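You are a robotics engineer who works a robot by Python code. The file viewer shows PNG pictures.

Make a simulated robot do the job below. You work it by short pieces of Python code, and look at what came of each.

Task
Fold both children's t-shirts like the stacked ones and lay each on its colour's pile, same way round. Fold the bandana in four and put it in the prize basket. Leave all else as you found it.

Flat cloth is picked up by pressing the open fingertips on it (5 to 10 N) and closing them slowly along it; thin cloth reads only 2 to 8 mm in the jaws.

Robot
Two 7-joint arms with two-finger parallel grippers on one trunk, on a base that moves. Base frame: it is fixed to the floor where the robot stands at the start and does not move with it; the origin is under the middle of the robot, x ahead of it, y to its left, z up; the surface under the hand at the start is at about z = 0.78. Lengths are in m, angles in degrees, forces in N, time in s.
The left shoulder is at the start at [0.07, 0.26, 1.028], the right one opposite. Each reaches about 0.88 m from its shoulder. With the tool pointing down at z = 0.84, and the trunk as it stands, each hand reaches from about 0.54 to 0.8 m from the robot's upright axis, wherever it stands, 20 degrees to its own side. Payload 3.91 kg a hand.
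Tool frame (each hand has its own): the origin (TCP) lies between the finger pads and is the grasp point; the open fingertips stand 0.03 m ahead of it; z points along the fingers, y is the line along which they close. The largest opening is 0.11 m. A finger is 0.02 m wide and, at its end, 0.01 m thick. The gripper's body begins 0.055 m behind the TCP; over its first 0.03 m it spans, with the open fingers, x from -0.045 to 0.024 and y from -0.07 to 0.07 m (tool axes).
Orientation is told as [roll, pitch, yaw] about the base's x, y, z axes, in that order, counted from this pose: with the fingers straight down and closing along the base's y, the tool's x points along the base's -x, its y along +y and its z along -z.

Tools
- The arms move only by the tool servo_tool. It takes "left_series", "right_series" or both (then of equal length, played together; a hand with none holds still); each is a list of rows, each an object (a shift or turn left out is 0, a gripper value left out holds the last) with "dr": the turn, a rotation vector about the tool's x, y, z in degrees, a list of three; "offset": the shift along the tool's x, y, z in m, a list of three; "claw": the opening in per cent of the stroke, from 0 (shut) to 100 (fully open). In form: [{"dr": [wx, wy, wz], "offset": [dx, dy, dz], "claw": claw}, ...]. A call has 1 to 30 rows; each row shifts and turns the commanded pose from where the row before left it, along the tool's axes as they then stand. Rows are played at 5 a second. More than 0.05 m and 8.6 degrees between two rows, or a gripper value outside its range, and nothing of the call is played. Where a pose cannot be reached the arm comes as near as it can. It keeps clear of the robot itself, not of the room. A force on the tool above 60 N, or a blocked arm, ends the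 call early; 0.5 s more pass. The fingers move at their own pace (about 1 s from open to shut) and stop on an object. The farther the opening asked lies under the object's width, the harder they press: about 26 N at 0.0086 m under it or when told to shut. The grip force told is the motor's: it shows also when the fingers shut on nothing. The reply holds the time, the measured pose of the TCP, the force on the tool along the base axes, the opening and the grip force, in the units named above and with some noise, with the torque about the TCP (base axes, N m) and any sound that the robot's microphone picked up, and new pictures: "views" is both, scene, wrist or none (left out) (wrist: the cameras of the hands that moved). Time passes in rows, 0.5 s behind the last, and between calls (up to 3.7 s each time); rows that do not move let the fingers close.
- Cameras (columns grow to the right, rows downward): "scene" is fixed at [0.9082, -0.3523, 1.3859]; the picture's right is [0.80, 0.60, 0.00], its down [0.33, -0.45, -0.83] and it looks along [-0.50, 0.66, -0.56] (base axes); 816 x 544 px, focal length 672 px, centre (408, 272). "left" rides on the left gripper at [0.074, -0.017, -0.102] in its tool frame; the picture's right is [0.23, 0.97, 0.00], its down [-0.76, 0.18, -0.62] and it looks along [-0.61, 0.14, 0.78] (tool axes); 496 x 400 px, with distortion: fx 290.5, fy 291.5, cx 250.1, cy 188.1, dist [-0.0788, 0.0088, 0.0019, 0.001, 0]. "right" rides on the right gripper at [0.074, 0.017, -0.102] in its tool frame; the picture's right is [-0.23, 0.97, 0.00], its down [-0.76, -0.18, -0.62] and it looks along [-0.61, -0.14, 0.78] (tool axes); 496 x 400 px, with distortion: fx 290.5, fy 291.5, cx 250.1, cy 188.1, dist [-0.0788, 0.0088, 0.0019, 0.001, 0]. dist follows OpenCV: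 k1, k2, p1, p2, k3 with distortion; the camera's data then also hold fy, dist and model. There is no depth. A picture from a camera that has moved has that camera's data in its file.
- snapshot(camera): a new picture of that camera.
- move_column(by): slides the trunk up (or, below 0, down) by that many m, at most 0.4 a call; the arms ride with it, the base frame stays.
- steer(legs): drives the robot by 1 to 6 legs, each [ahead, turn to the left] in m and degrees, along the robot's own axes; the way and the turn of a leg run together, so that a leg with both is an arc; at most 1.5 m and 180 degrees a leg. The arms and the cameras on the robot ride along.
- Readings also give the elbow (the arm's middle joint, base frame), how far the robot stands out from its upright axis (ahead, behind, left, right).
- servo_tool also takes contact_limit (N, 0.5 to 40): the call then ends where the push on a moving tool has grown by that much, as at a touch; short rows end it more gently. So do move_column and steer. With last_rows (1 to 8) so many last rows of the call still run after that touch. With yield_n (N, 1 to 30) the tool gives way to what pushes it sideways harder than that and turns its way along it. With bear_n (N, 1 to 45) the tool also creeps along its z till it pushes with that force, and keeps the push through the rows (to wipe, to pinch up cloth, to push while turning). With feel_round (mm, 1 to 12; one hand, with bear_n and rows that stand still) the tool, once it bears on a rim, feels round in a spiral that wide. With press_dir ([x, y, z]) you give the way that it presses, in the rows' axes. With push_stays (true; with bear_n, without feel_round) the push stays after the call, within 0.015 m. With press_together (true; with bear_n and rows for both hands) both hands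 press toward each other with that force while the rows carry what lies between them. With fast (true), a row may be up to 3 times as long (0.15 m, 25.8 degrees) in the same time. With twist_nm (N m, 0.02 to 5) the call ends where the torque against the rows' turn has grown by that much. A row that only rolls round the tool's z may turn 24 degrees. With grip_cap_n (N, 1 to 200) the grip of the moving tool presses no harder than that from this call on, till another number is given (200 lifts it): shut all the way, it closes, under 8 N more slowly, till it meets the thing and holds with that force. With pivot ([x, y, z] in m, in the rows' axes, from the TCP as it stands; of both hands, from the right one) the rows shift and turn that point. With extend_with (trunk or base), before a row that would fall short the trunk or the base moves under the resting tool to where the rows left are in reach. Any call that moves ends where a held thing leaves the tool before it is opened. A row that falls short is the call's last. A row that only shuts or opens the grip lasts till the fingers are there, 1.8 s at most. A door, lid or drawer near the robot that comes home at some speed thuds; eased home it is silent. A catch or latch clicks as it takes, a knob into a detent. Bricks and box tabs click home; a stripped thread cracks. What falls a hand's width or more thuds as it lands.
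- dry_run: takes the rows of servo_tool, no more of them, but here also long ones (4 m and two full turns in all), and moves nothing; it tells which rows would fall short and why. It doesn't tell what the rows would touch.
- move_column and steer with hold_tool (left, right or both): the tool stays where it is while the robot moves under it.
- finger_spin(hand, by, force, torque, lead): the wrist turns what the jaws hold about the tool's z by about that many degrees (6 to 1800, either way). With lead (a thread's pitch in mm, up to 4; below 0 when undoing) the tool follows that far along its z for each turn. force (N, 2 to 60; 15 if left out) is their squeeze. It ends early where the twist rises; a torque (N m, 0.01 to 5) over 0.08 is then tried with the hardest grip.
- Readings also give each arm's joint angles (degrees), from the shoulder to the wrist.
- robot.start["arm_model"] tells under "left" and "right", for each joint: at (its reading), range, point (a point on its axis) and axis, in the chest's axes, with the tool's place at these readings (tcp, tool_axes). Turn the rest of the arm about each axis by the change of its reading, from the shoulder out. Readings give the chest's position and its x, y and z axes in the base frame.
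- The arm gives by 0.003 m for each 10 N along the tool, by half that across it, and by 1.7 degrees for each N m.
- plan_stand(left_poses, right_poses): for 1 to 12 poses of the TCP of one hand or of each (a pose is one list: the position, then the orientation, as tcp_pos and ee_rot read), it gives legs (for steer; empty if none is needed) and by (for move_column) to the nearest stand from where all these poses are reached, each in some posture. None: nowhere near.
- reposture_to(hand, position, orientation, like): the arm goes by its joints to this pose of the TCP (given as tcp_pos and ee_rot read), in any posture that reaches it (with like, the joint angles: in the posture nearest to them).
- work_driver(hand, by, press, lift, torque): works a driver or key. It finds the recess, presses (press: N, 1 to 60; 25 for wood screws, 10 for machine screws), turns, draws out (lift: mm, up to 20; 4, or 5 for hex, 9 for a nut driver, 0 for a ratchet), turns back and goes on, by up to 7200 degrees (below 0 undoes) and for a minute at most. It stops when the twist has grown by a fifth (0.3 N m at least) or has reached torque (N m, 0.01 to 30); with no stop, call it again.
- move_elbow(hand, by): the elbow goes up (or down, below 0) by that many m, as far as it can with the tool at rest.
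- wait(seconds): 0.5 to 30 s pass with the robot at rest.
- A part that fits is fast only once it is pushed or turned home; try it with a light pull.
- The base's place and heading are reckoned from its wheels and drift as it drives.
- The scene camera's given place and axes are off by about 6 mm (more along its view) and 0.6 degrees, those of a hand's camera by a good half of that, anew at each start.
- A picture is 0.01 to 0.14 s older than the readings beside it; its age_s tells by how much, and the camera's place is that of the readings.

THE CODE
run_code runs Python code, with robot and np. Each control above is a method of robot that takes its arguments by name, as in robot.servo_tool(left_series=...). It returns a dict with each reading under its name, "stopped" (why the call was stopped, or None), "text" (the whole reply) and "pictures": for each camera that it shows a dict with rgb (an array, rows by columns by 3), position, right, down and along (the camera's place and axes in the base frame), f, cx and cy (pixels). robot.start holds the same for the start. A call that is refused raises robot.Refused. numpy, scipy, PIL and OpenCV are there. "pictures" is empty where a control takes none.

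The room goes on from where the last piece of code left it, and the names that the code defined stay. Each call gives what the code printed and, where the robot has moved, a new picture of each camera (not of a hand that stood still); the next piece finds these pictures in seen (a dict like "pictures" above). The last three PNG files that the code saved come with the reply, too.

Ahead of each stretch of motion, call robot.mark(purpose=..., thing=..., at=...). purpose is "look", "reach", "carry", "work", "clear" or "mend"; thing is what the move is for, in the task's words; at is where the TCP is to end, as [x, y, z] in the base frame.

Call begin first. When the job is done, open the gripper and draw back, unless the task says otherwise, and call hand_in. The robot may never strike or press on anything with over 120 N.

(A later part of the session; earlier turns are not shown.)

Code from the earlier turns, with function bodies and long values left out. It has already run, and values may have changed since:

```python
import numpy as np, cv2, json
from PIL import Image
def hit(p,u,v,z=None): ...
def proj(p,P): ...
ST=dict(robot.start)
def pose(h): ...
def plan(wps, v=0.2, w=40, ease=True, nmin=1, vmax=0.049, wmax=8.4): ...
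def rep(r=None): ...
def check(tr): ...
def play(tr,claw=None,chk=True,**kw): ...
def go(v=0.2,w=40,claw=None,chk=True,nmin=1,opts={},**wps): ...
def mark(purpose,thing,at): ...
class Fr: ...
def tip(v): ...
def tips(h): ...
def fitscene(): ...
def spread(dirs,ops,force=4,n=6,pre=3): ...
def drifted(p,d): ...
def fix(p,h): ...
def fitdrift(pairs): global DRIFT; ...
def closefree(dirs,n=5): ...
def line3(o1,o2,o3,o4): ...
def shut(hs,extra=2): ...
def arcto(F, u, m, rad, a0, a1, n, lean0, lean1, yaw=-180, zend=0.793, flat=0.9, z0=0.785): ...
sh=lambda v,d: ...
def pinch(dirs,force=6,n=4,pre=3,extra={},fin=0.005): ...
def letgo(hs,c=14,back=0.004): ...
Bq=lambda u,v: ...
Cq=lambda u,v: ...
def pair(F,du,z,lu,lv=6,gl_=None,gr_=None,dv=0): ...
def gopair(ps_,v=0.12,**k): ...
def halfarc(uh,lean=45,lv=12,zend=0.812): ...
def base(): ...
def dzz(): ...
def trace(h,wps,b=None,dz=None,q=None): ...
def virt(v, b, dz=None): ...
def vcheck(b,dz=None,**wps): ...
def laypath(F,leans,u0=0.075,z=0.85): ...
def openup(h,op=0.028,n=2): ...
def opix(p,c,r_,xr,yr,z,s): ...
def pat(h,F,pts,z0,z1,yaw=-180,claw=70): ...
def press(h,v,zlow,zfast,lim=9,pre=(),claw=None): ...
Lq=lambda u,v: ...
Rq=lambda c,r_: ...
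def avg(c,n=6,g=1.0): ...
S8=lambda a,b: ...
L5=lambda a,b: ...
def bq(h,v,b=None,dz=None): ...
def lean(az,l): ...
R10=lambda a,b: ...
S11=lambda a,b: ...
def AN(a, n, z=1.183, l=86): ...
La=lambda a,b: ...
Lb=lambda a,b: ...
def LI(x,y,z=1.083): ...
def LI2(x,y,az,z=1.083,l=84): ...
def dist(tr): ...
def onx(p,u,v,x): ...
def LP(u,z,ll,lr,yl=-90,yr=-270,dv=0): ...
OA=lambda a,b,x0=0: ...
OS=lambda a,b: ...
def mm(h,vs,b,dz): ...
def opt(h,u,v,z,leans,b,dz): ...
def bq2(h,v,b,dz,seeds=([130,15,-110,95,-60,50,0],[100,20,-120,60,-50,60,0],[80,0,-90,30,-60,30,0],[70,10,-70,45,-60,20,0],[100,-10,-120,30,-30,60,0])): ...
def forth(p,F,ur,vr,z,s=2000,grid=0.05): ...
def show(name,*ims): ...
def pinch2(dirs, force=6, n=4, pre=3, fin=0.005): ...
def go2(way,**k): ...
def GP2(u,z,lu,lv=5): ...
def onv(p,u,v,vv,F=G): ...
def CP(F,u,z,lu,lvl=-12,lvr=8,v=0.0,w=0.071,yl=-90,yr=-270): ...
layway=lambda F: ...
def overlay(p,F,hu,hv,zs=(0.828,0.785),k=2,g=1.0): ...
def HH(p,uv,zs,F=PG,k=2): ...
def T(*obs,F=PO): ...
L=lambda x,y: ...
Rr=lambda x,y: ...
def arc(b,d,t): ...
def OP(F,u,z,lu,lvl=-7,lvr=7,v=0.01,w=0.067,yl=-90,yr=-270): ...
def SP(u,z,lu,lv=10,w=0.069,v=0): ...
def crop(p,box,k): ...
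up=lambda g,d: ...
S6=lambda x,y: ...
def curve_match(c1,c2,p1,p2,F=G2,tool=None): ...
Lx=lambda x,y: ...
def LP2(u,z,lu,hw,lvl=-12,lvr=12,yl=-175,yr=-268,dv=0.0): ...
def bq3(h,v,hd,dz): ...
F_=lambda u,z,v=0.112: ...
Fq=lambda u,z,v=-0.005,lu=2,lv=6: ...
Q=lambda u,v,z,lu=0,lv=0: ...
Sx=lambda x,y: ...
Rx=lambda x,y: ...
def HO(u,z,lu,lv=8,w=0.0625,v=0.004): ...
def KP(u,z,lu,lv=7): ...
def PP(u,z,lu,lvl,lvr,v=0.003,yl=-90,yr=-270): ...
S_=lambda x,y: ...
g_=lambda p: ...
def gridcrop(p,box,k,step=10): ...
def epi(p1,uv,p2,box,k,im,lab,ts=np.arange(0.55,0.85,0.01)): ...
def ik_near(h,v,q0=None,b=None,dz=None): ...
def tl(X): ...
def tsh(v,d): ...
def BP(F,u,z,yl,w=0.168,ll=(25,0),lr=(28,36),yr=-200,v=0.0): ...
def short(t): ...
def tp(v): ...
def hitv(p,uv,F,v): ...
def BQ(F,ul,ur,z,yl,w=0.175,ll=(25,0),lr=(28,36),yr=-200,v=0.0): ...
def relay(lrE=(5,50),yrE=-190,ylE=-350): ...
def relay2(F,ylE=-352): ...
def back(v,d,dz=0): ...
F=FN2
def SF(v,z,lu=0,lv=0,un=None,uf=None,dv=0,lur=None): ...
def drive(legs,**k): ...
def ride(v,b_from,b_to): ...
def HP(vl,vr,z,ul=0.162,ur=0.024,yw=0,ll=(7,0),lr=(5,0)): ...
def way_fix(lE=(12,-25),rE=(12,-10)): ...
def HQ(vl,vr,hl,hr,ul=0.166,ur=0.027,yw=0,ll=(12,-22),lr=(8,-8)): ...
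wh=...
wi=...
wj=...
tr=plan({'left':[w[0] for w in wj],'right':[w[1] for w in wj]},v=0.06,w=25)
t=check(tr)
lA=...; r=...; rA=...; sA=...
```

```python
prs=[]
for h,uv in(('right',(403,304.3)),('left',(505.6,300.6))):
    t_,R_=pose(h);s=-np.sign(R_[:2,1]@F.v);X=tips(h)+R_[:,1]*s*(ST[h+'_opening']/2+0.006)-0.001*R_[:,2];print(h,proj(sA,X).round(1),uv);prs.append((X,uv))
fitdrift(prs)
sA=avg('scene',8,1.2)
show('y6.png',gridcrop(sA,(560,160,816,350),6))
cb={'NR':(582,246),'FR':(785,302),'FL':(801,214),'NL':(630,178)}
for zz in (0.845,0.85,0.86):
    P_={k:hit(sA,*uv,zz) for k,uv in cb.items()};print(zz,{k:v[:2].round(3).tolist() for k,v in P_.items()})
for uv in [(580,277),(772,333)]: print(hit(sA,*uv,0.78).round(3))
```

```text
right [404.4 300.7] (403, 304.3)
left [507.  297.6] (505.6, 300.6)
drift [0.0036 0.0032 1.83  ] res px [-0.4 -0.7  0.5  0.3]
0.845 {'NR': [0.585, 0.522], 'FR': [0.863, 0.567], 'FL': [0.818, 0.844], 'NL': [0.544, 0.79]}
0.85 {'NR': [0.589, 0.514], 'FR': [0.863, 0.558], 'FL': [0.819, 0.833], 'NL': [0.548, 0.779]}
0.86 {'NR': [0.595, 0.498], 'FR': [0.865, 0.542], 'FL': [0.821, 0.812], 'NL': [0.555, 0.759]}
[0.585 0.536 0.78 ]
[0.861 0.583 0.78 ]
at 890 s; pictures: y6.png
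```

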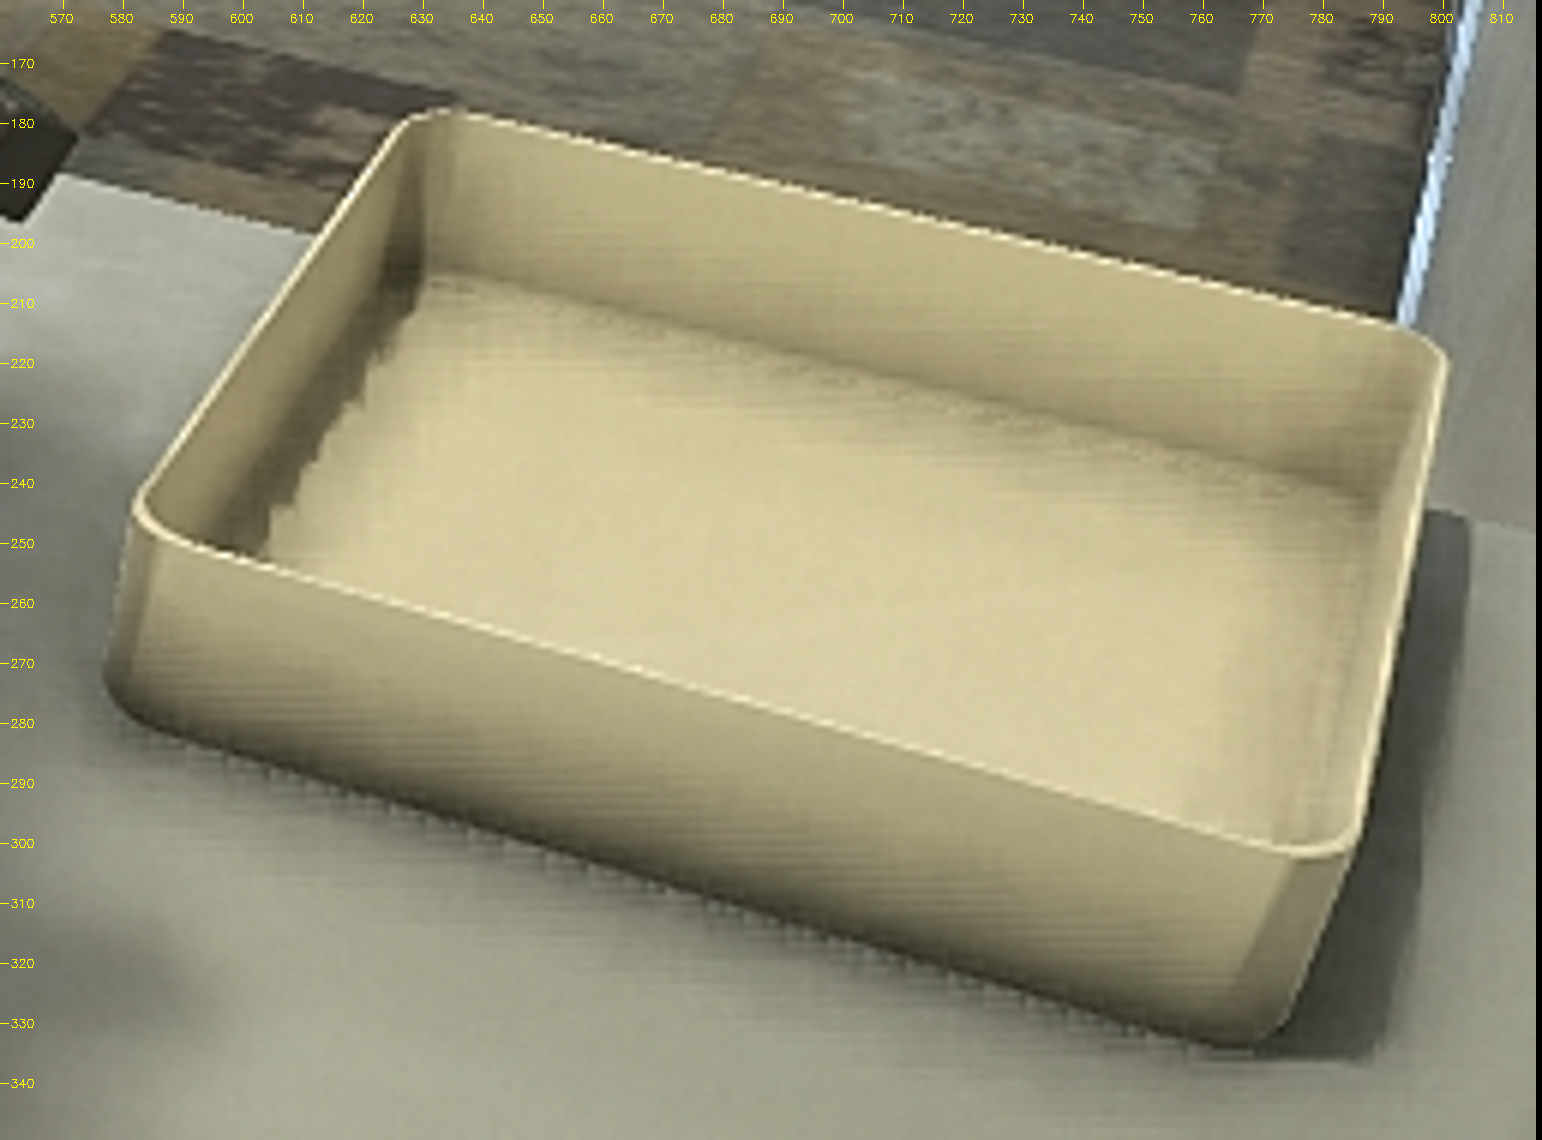

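```python
W={'R':[(600,252.7),(760,298.7)],'L':[(645,179.5),(785,212)],'N':[(590,233),(620,189)],'F':[(787.5,290),(798.5,230)]}
for zz in (0.835,0.84,0.845):
    P_={k:[hit(sA,*uv,zz)[:2] for uv in l] for k,l in W.items()}
    ang={k:np.degrees(np.arctan2(*(p[1]-p[0])[::-1])).round(1) for k,p in P_.items()};a_=(ang['R']+ang['L']+ang['N']+ang['F']-180)/4
    G_=Fr([0,0],a_);m={k:np.mean([G_.inv(np.r_[q,0]) for q in p],0) for k,p in P_.items()}
    bot=np.mean([G_.inv(hit(sA,*uv,0.782)) for uv in [(600,285),(750,330)]],0)
    print(zz,ang,round(a_,1),'u',m['N'][0].round(3),m['F'][0].round(3),'v',m['R'][1].round(3),m['L'][1].round(3),'bottom v',bot[1].round(3))
    if zz==0.84: FK=Fr(G_.P((m['N'][0]+m['F'][0])/2,(m['R'][1]+m['L'][1])/2,0)[:2],a_);print(FK.P(0,0,0))
def KP(u,z,lu,yw=0,w=0.07,v=0.0):
    return tip(FK.P(u,v+w,z,yaw=-90+yw,lu=lu,lv=-4)),tip(FK.P(u,v-w,z,yaw=-270+yw,lu=lu,lv=8))
dz0=dzz()
for b in [(0.10,0.16,35),(0.13,0.20,30),(0.13,0.20,38),(0.13,0.25,30),(0.13,0.25,38),(0.12,0.30,30)]:
    print(b,[[bq2(h,p,b,dz0)[0] for h,p in zip(('left','right'),KP(*k))] for k in [(0.10,1.02,40),(0.0,0.90,30),(-0.075,0.81,20),(-0.075,0.81,10)]])
```

```text
0.835 {'R': np.float64(8.1), 'L': np.float64(8.3), 'N': np.float64(99.3), 'F': np.float64(99.2)} 8.7 u 0.651 0.939 v 0.437 0.726 bottom v 0.433
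0.84 {'R': np.float64(8.1), 'L': np.float64(8.3), 'N': np.float64(99.3), 'F': np.float64(99.2)} 8.7 u 0.653 0.939 v 0.429 0.716 bottom v 0.433
[   0.69997923    0.68662232    0.         -171.275         0.            0.        ]
0.845 {'R': np.float64(8.1), 'L': np.float64(8.3), 'N': np.float64(99.3), 'F': np.float64(99.2)} 8.7 u 0.655 0.938 v 0.421 0.705 bottom v 0.433
(0.1, 0.16, 35) [[-43, -11], [15, 7], [31, 6], [-14, 2]]
(0.13, 0.2, 30) [[30, 5], [34, 6], [32, 5], [27, 2]]
(0.13, 0.2, 38) [[-10, 17], [30, 15], [32, 15], [15, 15]]
(0.13, 0.25, 30) [[35, 13], [33, 13], [31, 12], [26, 12]]
(0.13, 0.25, 38) [[14, 14], [31, 15], [31, 18], [24, 21]]
(0.12, 0.3, 30) [[32, 16], [32, 16], [30, 18], [26, 20]]
at 890 s; pictures: none, as the robot has not moved
```

```python
b0=base()
for d,t in [(0.14,30),(0.15,33),(0.16,30),(0.16,35)]:
    b=arc(b0,d,t);print(d,t,np.round(b,3),[[bq2(h,p,b,dz0)[0] for h,p in zip(('left','right'),KP(*k))] for k in [(0.11,1.0,50),(0.0,0.90,35),(-0.07,0.81,25),(-0.07,0.81,15)]])
pl=tip(F.P(0.166,0.1915,0.7895,yaw=-180,lu=6,lv=-4));pr=tip(F.P(0.028,0.189,0.7895,yaw=-358,lu=6,lv=-4))
mark('reach','bandana',pr)
r=go(left=[sh(pl,np.r_[F.v*0.006,0.03]),sh(pl,np.r_[F.v*0.002,0.008]),pl],right=[sh(pr,np.r_[F.v*0.006,0.03]),sh(pr,np.r_[F.v*0.002,0.008]),pr],v=0.06,claw={'left':41,'right':40});rep(r)
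rA=avg('right',6,1.6);lA=avg('left',6,1.8)
show('y7.png',crop(rA,(130,20,380,260),4),crop(lA,(130,20,380,260),4))
```

```text
0.14 30 [ 0.155  0.144 36.9  ] [[18, 9], [40, 8], [37, 6], [30, 4]]
0.15 33 [ 0.163  0.151 39.9  ] [[12, 16], [37, 12], [36, 10], [28, 8]]
0.16 30 [ 0.174  0.151 36.9  ] [[32, 11], [39, 8], [36, 6], [30, 4]]
0.16 35 [ 0.17   0.157 41.9  ] [[14, 19], [35, 11], [36, 11], [26, 12]]
left [   0.568    0.326    0.819 -138.498    6.923    0.936] F [0.0, 0.0, 0.2] op 0.0449 g 0.0 q [92.1, 15.9, -123.1, 87.9, -55.5, -3.5, 16.6]
right [   0.466    0.233    0.819 -316.484    6.596    0.901] F [0.7, 0.3, -0.9] op 0.0445 g 0.1 q [85.0, -14.8, -111.5, 80.5, -69.9, -8.1, 149.6]
t 891.7 base [0.027, 0.0923, 6.9] chest [0.0271, 0.0946, 1.2108] stopped None
  > left joints allow a turn about the tool's z of: [200.0, -170.0]
  > right joints allow a turn about the tool's z of: [30.0, -330.0]
at 892 s; pictures: scene, right, left
```

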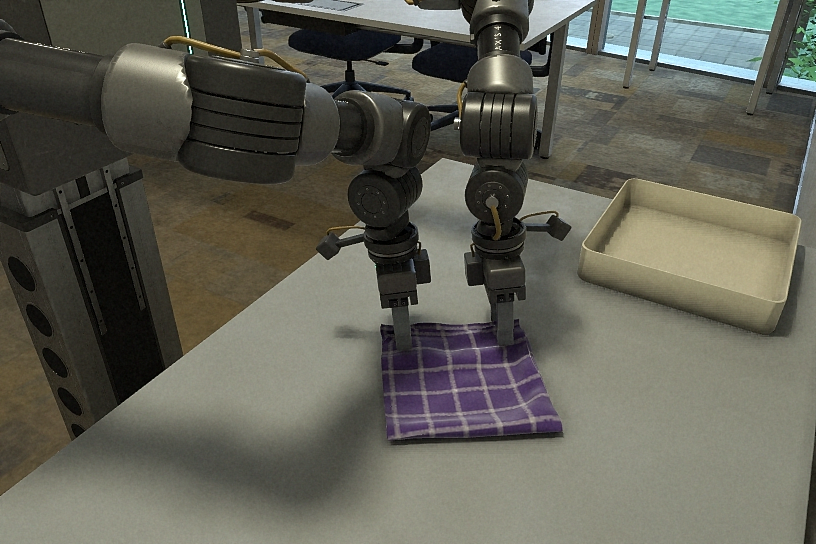

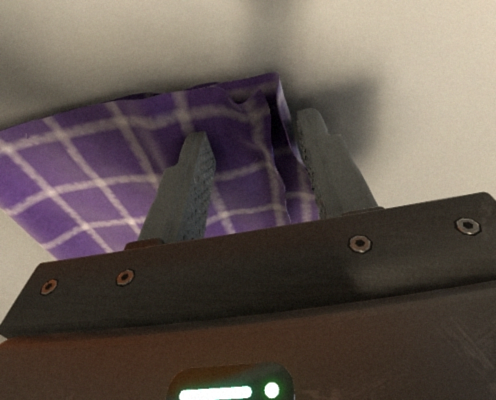

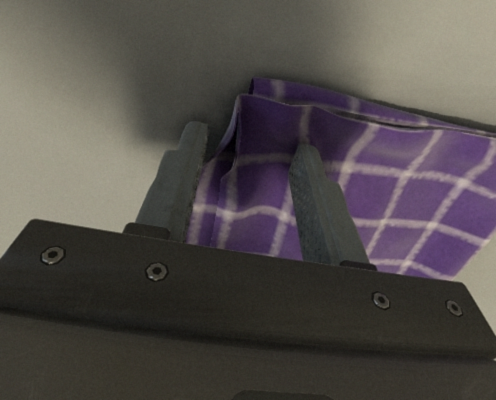

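```python
mark('reach','bandana',sh(pr,np.r_[-F.v*0.02,-0.006]))
r=pinch2({'left':-F.v,'right':-F.v},force=7,pre=5,n=5,fin=0.007);rep(r)
for h in('left','right'):print(h,F.inv(tips(h)).round(3),tips(h)[2].round(4))
vl,vr=F.inv(tips('left')),F.inv(tips('right'))
l1=tip(F.P(vl[0],vl[1]-0.010,0.835,yaw=-180,lu=6,lv=-4));r1=tip(F.P(vr[0],vr[1]-0.010,0.835,yaw=-358,lu=6,lv=-4))
mark('carry','bandana',r1)
r=go(left=[l1],right=[r1],v=0.07);rep(r)
rA=avg('right',8,1.8);lA=avg('left',8,2.0)
Image.fromarray(np.hstack([crop(rA,(120,10,340,220),4),crop(lA,(170,10,390,220),4)])).save('w1.png')
```

```text
left [   0.581    0.312    0.812 -138.618    7.189    0.623] F [-1.3, 0.4, 5.8] op 0.0026 g 25.7 q [90.7, 13.2, -122.7, 83.1, -55.1, -2.2, 15.2]
right [   0.478    0.22     0.814 -316.503    6.955    1.104] F [-0.4, 2.0, 8.1] op 0.0077 g 12.1 q [84.5, -12.6, -111.9, 80.5, -68.9, -8.9, 147.4]
t 894.7 base [0.0269, 0.0923, 6.9] chest [0.0256, 0.0946, 1.2108] stopped None
  > left joints allow a turn about the tool's z of: [200.0, -170.0]
  > right joints allow a turn about the tool's z of: [30.0, -330.0]
left [0.166 0.172] 0.7826
right [0.029 0.171] 0.7842
left [   0.589    0.305    0.862 -138.593    6.858    0.999] F [0.0, -0.1, 0.0] op 0.0026 g 25.7 q [95.6, 12.9, -120.1, 85.0, -59.8, 1.2, 17.0]
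right [   0.487    0.212    0.86  -316.42     7.153    0.615] F [0.6, 1.0, -1.2] op 0.0044 g 3.6 q [89.3, -10.6, -107.8, 85.0, -73.3, -6.3, 149.5]
t 896.2 base [0.0269, 0.0923, 6.9] chest [0.0272, 0.0949, 1.2107] stopped None
  > left joints allow a turn about the tool's z of: [200.0, -160.0]
  > right joints allow a turn about the tool's z of: [20.0, -200.0]
at 896 s; pictures: scene, right, left, w1.png
```

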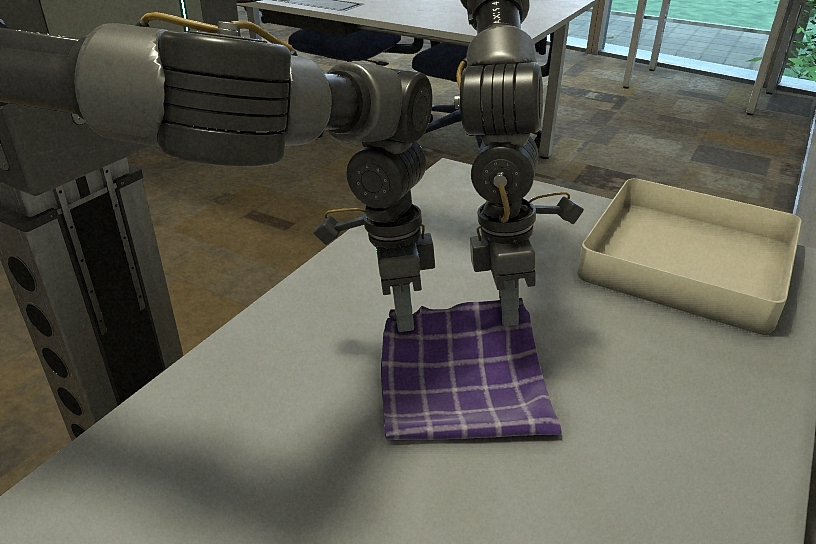

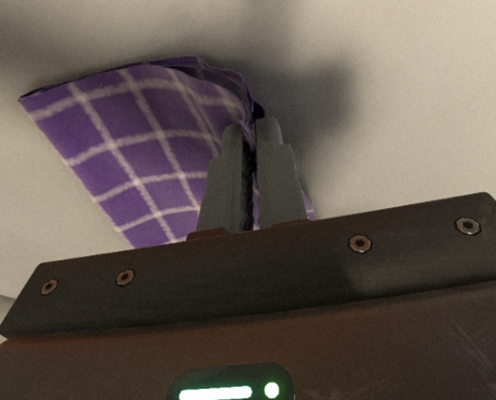

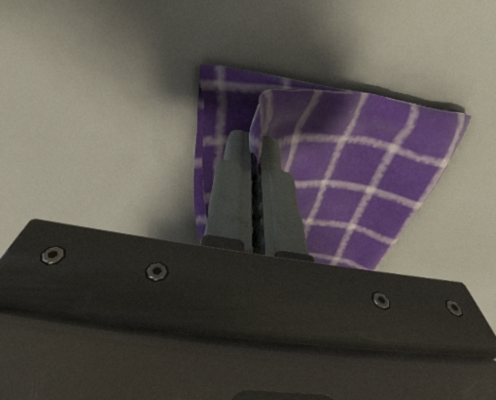

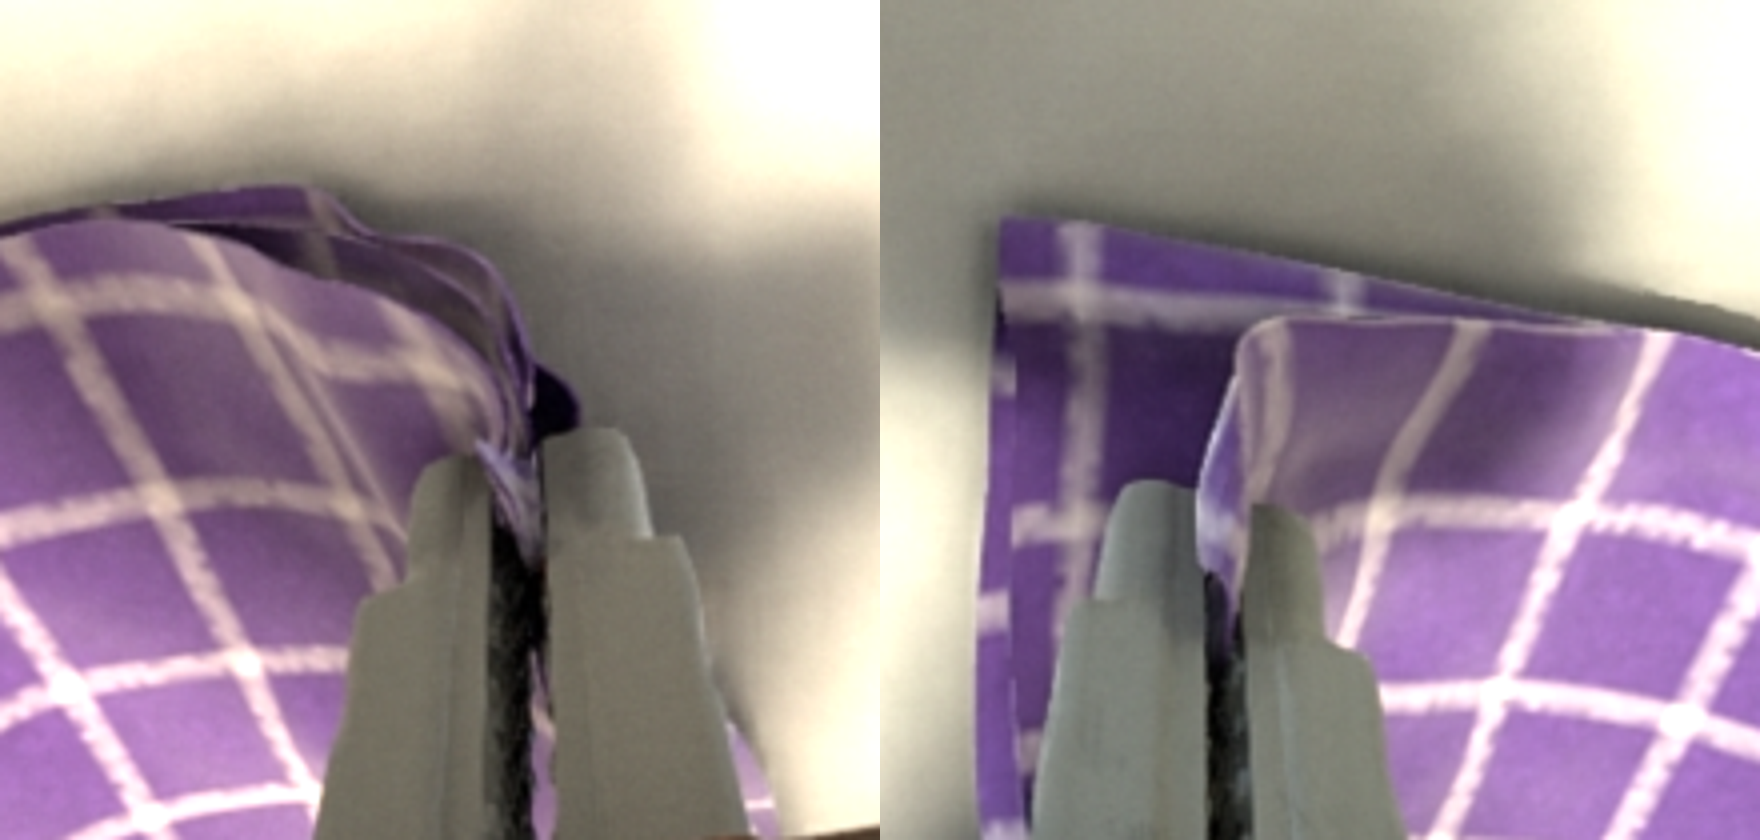

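```python
lB=avg('left',8,1.8);rB=avg('right',8,1.6)
for uv in [(200,65),(198,120),(194,200)]: print(uv,F.inv(hit(lB,*uv,0.785)).round(3))
Image.fromarray(np.hstack([forth(lB,F,(-0.02,0.24),(0.0,0.25),0.785,2800,0.02),forth(rB,F,(-0.02,0.24),(0.0,0.25),0.785,2800,0.02)])).save('w2.png')
Image.fromarray(gridcrop(lB,(170,50,300,245),6)).save('w3.png')
```

```text
(200, 65) [0.195 0.194]
(198, 120) [0.161 0.19 ]
(194, 200) [0.097 0.185]
at 896 s; pictures: w2.png, w3.png
```

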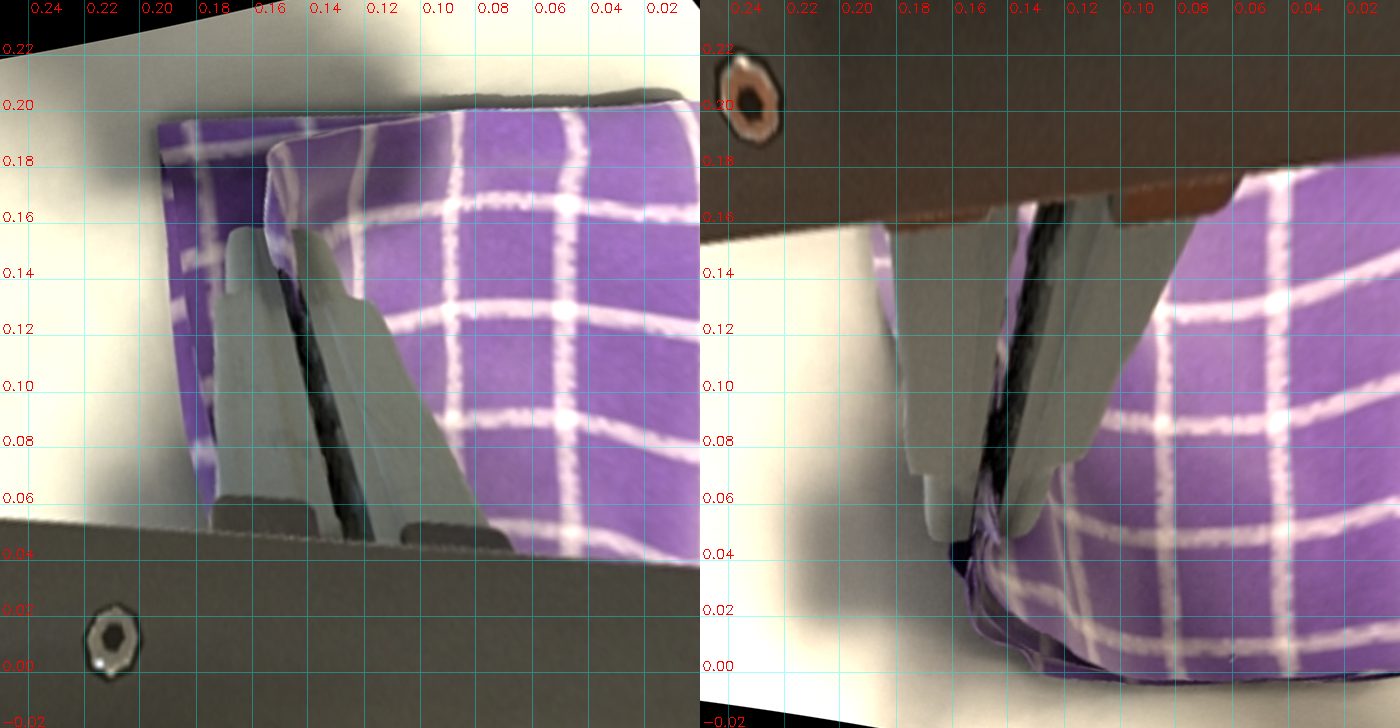

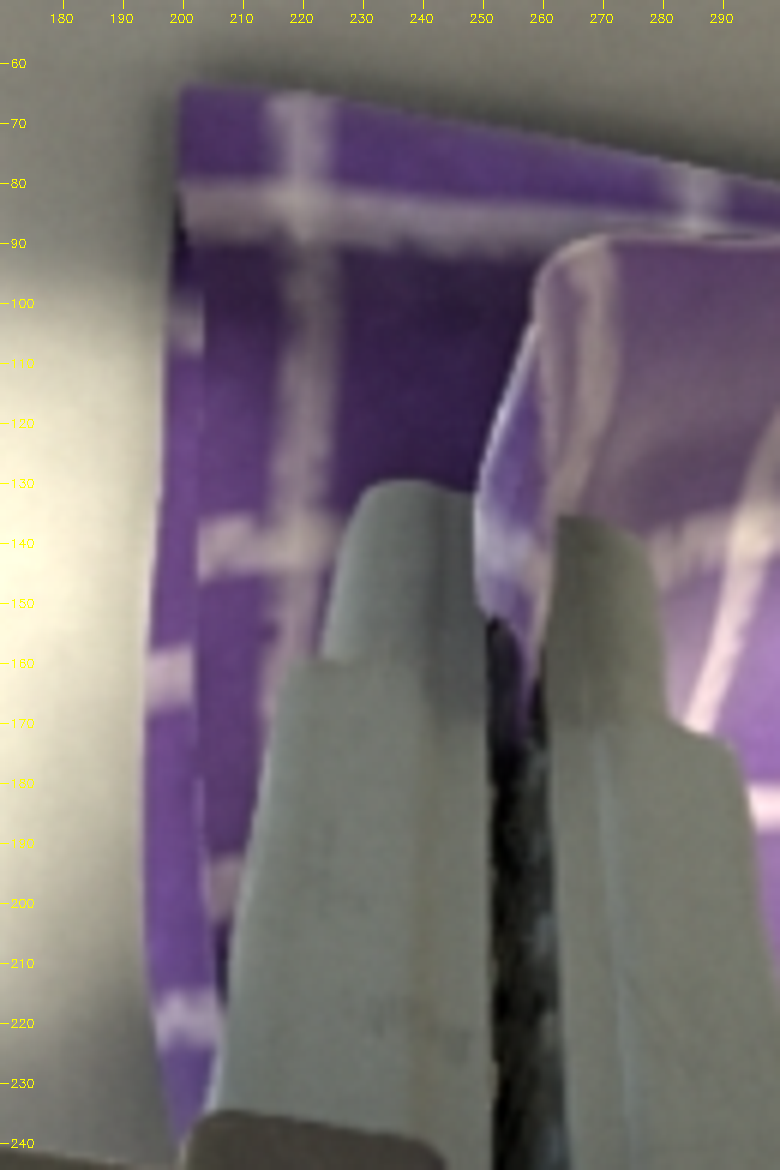

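```python
mark('mend','bandana',tip(F.P(0.163,0.176,0.79,yaw=-180,lu=6,lv=-4)))
r=go(left=[tip(F.P(0.164,0.174,0.803,yaw=-180,lu=6,lv=-4))],right=[tip(F.P(0.029,0.166,0.822,yaw=-358,lu=6,lv=-4))],v=0.07,claw={'right':0},nmin=4)
r=go(left=[tip(F.P(0.163,0.176,0.803,yaw=-180,lu=6,lv=-4)),tip(F.P(0.162,0.176,0.790,yaw=-180,lu=6,lv=-4))],v=0.02,claw={'left':47},nmin=5);rep(r)
lB=avg('left',8,1.9)
Image.fromarray(gridcrop(lB,(130,30,380,250),5,20)).save('w4.png')
```

```text
left [   0.576    0.312    0.82  -138.628    7.422    0.962] F [0.1, 0.0, 0.5] op 0.052 g 0.0 q [91.2, 14.1, -121.2, 85.6, -57.0, -3.7, 16.4]
right [   0.482    0.217    0.852 -316.496    6.81     0.966] F [0.9, 0.5, -1.3] op 0.0044 g 3.5 q [88.2, -11.2, -108.1, 84.4, -72.7, -6.9, 149.5]
t 899.2 base [0.027, 0.0923, 6.9] chest [0.0272, 0.0947, 1.2108] stopped None
  > left joints allow a turn about the tool's z of: [200.0, -170.0]
at 899 s; pictures: scene, right, left, w4.png
```

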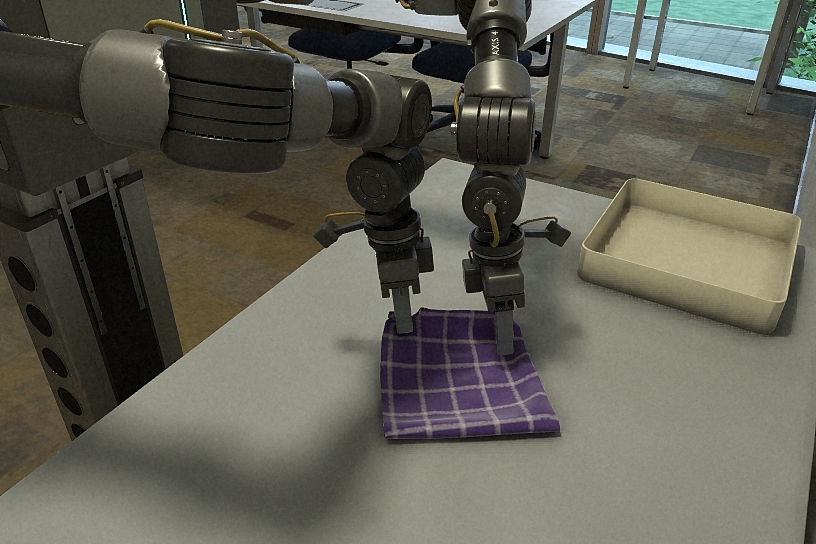

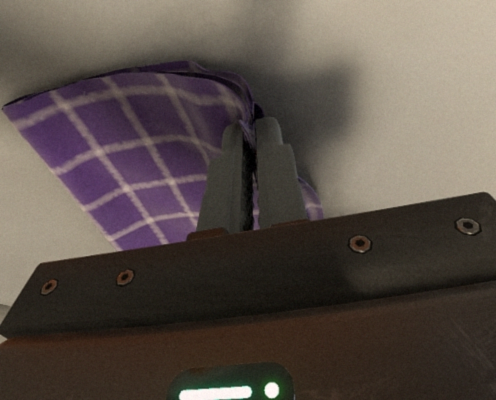

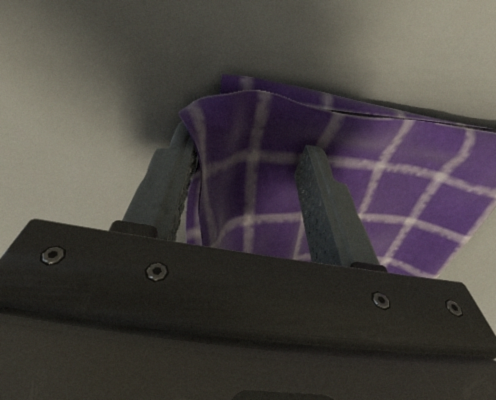

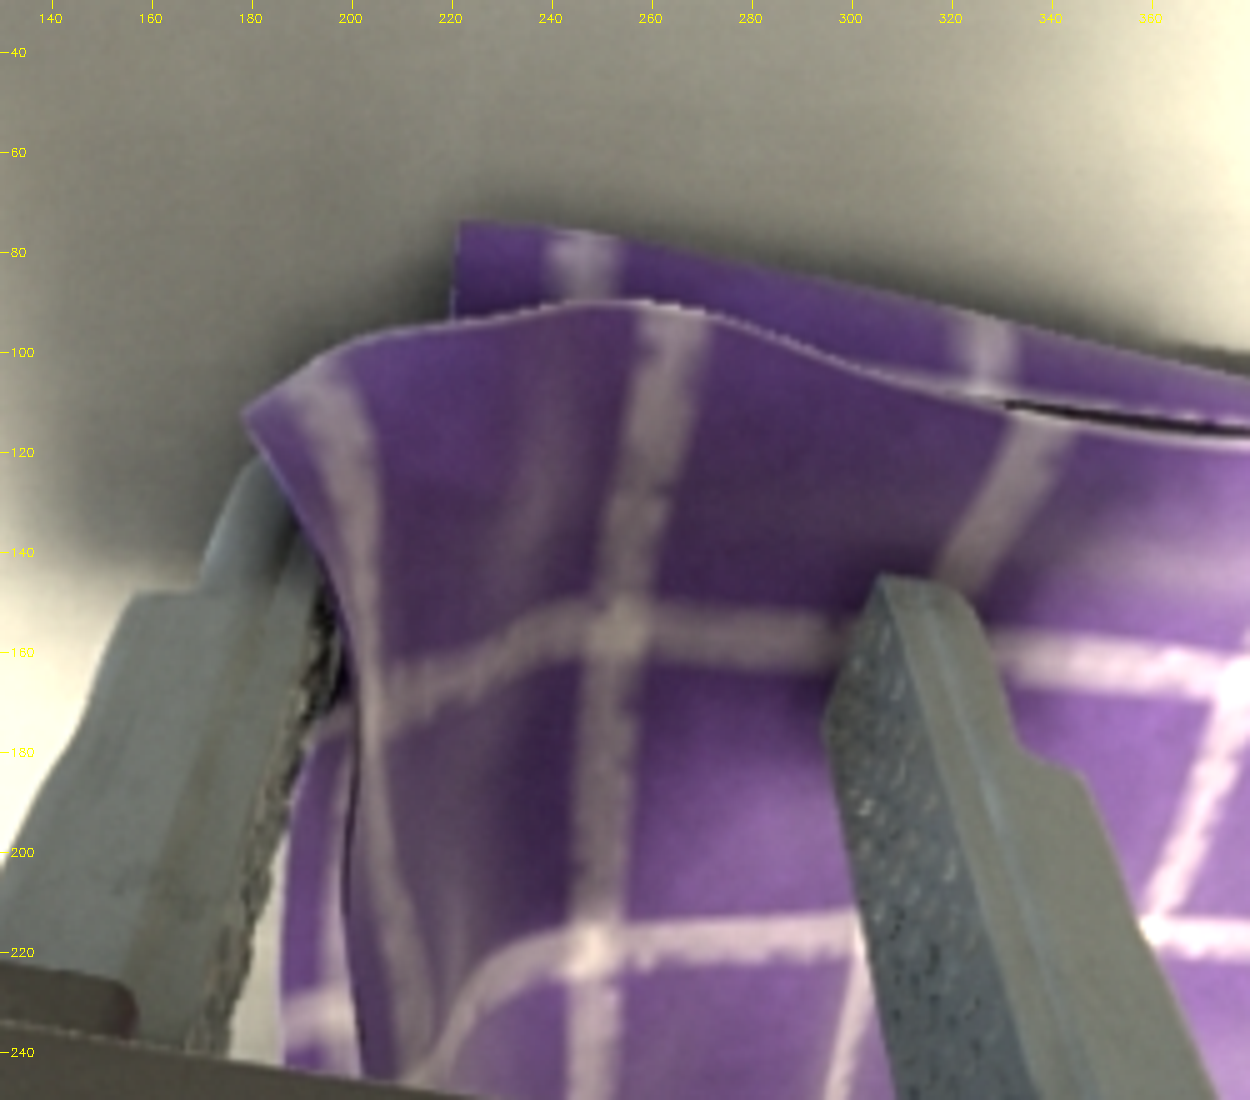

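```python
r=pinch2({'left':-F.v},force=7,pre=5,n=5,fin=0.007);rep(r)
vl=F.inv(tips('left'));print(vl.round(3),tips('left')[2])
l1=tip(F.P(vl[0]+0.001,vl[1]-0.004,0.835,yaw=-180,lu=6,lv=-4));r1=tip(F.P(0.029,0.160,0.84,yaw=-358,lu=6,lv=-4))
mark('carry','bandana',l1)
r=go(left=[l1],right=[r1],v=0.07);rep(r)
rA=avg('right',8,1.8);lA=avg('left',8,2.0)
Image.fromarray(np.hstack([crop(rA,(120,10,340,220),4),crop(lA,(170,10,390,220),4)])).save('w5.png')
```

```text
left [   0.592    0.294    0.812 -138.432    7.394    0.564] F [0.8, -0.6, 5.1] op 0.0075 g 15.5 q [89.6, 10.7, -120.8, 79.4, -56.7, -1.9, 14.7]
right [   0.481    0.216    0.852 -316.499    6.882    1.035] F [1.0, 0.4, -1.1] op 0.0044 g 3.5 q [88.2, -11.2, -108.1, 84.4, -72.7, -6.9, 149.5]
t 902.8 base [0.027, 0.0923, 6.9] chest [0.0267, 0.0946, 1.2108] stopped None
  > left joints allow a turn about the tool's z of: [200.0, -170.0]
[0.162 0.151] 0.7822509055910816
left [   0.595    0.292    0.862 -138.494    6.939    1.218] F [0.0, -0.3, -0.1] op 0.0066 g 14.0 q [94.6, 11.1, -118.3, 82.3, -61.5, 1.3, 16.4]
right [   0.485    0.212    0.87  -316.513    7.172    1.31 ] F [0.3, 0.8, -1.2] op 0.0044 g 3.9 q [89.9, -9.9, -106.6, 86.5, -73.9, -6.4, 150.2]
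t 904.1 base [0.0269, 0.0923, 6.9] chest [0.027, 0.0947, 1.2108] stopped None
  > left joints allow a turn about the tool's z of: [200.0, -160.0]
  > right joints allow a turn about the tool's z of: [20.0, -170.0]
at 904 s; pictures: scene, right, left, w5.png
```

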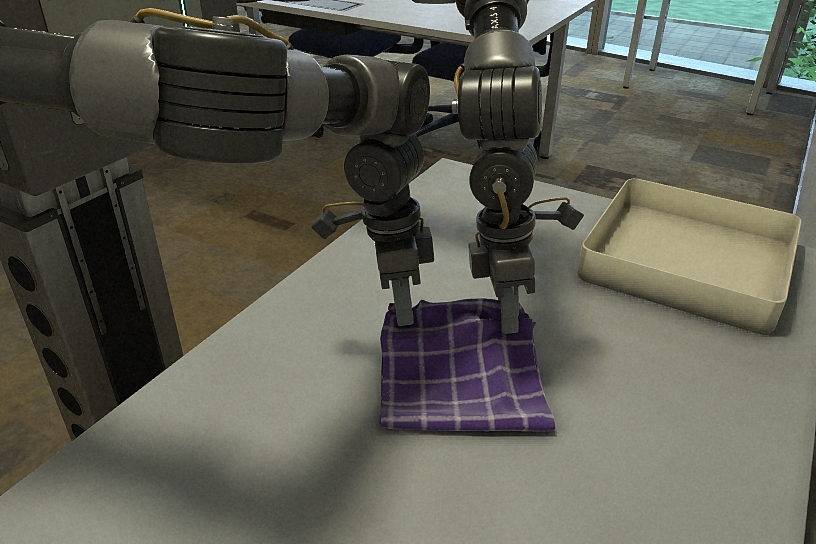

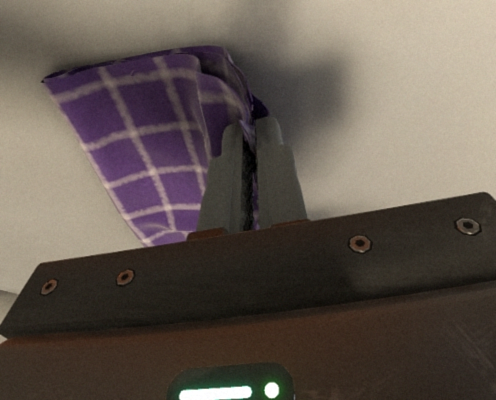

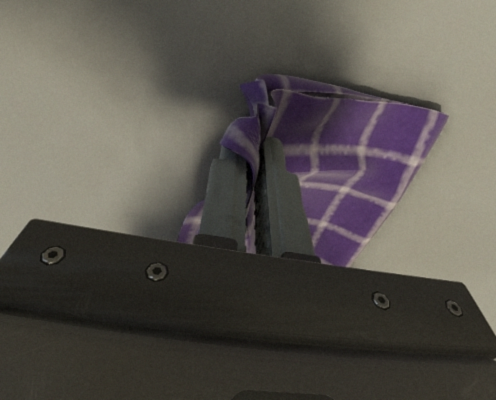

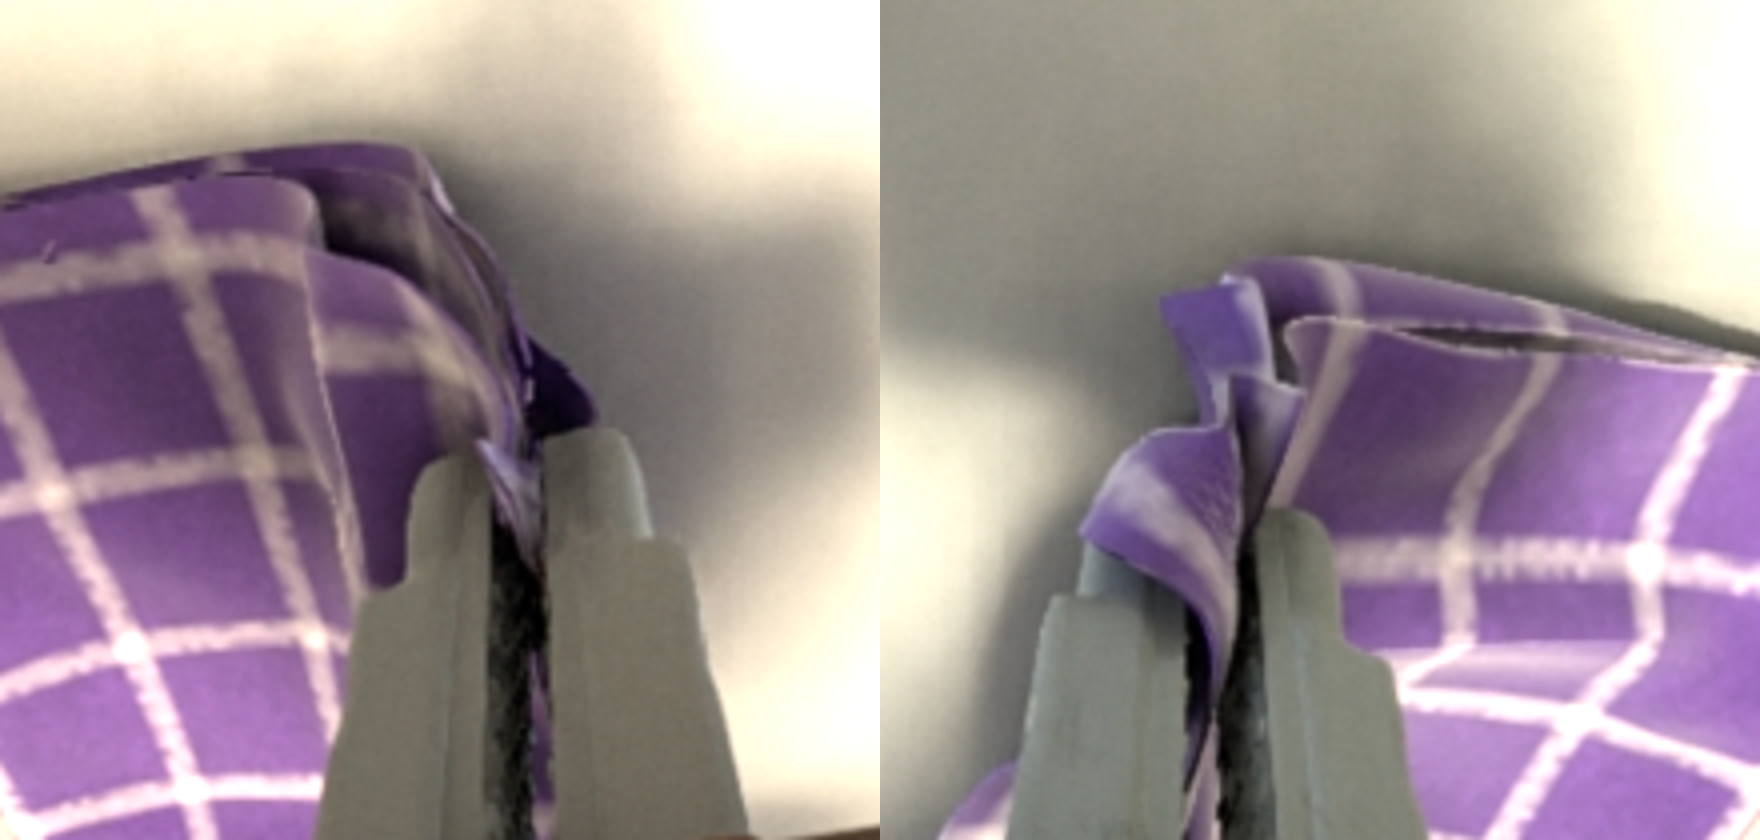

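```python
b0=base();bK=arc(b0,0.155,33)
def KP(u,z,lu,yw=0,w=0.0665,v=0.0,dzl=-0.018,dul=0.0):
    return tip(FK.P(u+dul,v+w,z+dzl,yaw=-90+yw,lu=lu,lv=-4)),tip(FK.P(u,v-w,z,yaw=-270+yw,lu=lu,lv=8))
print(np.linalg.norm(tips('left')-tips('right')))
tg=[virt(p,np.array(bK)) for p in KP(-0.06,1.06,28)];print(np.round(tg,3))
mid=(tip(F.P(0.163,0.085,0.915,yaw=-178,lu=6,lv=-10)),tip(F.P(0.030,0.085,0.933,yaw=-356,lu=6,lv=-6)))
mid2=(tip(F.P(0.163,0.03,0.99,yaw=-172,lu=6,lv=-16)),tip(F.P(0.031,0.018,1.008,yaw=-350,lu=8,lv=-10)))
tr=plan({'left':[mid[0],mid2[0],tg[0]],'right':[mid[1],mid2[1],tg[1]]},v=0.12,w=30);t=check(tr);print(len(tr['left']),short(t))
print([round(float(np.linalg.norm(tp(a)-tp(b))),3) for a,b in zip(tr['left'],tr['right'])],[F.inv(tp(p)).round(3) for p in tg])
```

```text
0.13593524943083168
[[   0.725    0.343    1.068 -114.275   23.88   -15.158]
 [   0.668    0.216    1.086 -294.275   28.813   -4.219]]
17 every row is in reach
[0.136, 0.135, 0.135, 0.134, 0.134, 0.134, 0.135, 0.135, 0.135, 0.133, 0.132, 0.131, 0.131, 0.131, 0.132, 0.134, 0.134] [array([0.295, 0.088]), array([0.174, 0.033])]
at 904 s; pictures: scene
```

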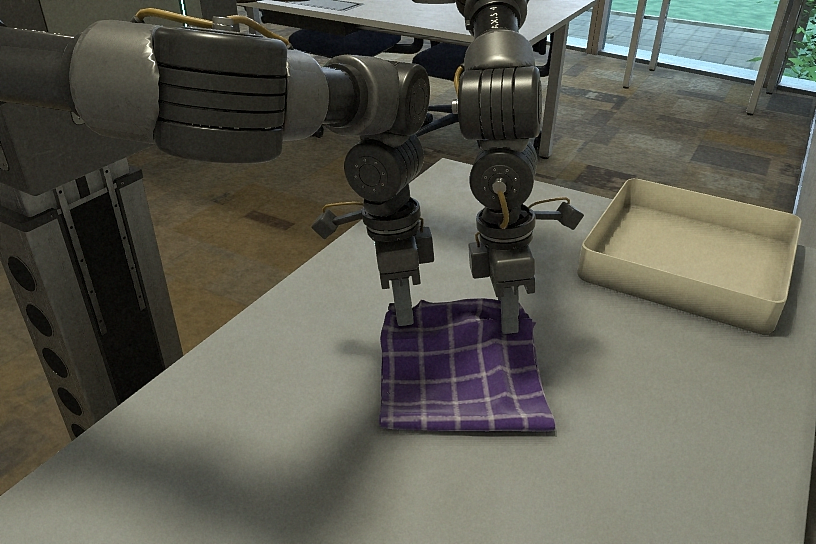

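```python
mark('carry','bandana',KP(-0.06,1.06,28)[1])
r=play(tr,chk=False);rep(r)
sA=avg('scene',3,1.3)
Image.fromarray(crop(sA,(440,120,760,440),3)).save('w6.png')
if not r['stopped'] and ST['left_opening']>0.002 and ST['right_opening']>0.002:
    r=drive([[0.155,33]]);rep(r)
sA=avg('scene',6,1.3);rA=avg('right',6,1.3);lA=avg('left',6,1.4)
show('w7.png',crop(rA,(0,0,496,400),2),crop(lA,(0,0,496,400),2))
```

```text
left [   0.725    0.342    1.068 -114.395   23.919  -15.422] F [-0.2, 0.7, 1.6] op 0.0063 g 12.4 q [105.9, 20.7, -105.6, 66.4, -57.9, 13.4, 20.5]
right [   0.667    0.216    1.087 -294.293   28.856   -4.453] F [0.5, 0.5, -1.1] op 0.0043 g 3.7 q [117.9, -18.8, -123.1, 60.1, -68.4, 14.4, 110.5]
t 907.9 base [0.027, 0.0923, 6.9] chest [0.0272, 0.0945, 1.21] stopped None
  > left joints allow a turn about the tool's z of: [220.0, -170.0]
  > right joints allow a turn about the tool's z of: [70.0, -40.0]
left [  0.614   0.748   1.069 -80.849  28.33    0.556] F [-0.8, 0.4, 1.6] op 0.0061 g 12.3 q [105.9, 20.5, -105.7, 66.1, -58.0, 13.4, 20.3]
right [   0.635    0.611    1.087 -260.719   26.483   12.349] F [0.2, 0.6, -0.9] op 0.0043 g 3.8 q [117.9, -18.6, -122.9, 60.3, -68.4, 14.1, 110.6]
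t 911.3 base [0.1724, 0.1578, 40.7] chest [0.1692, 0.1556, 1.21] stopped None
at 912 s; pictures: scene, right, left, w6.png, w7.png
```

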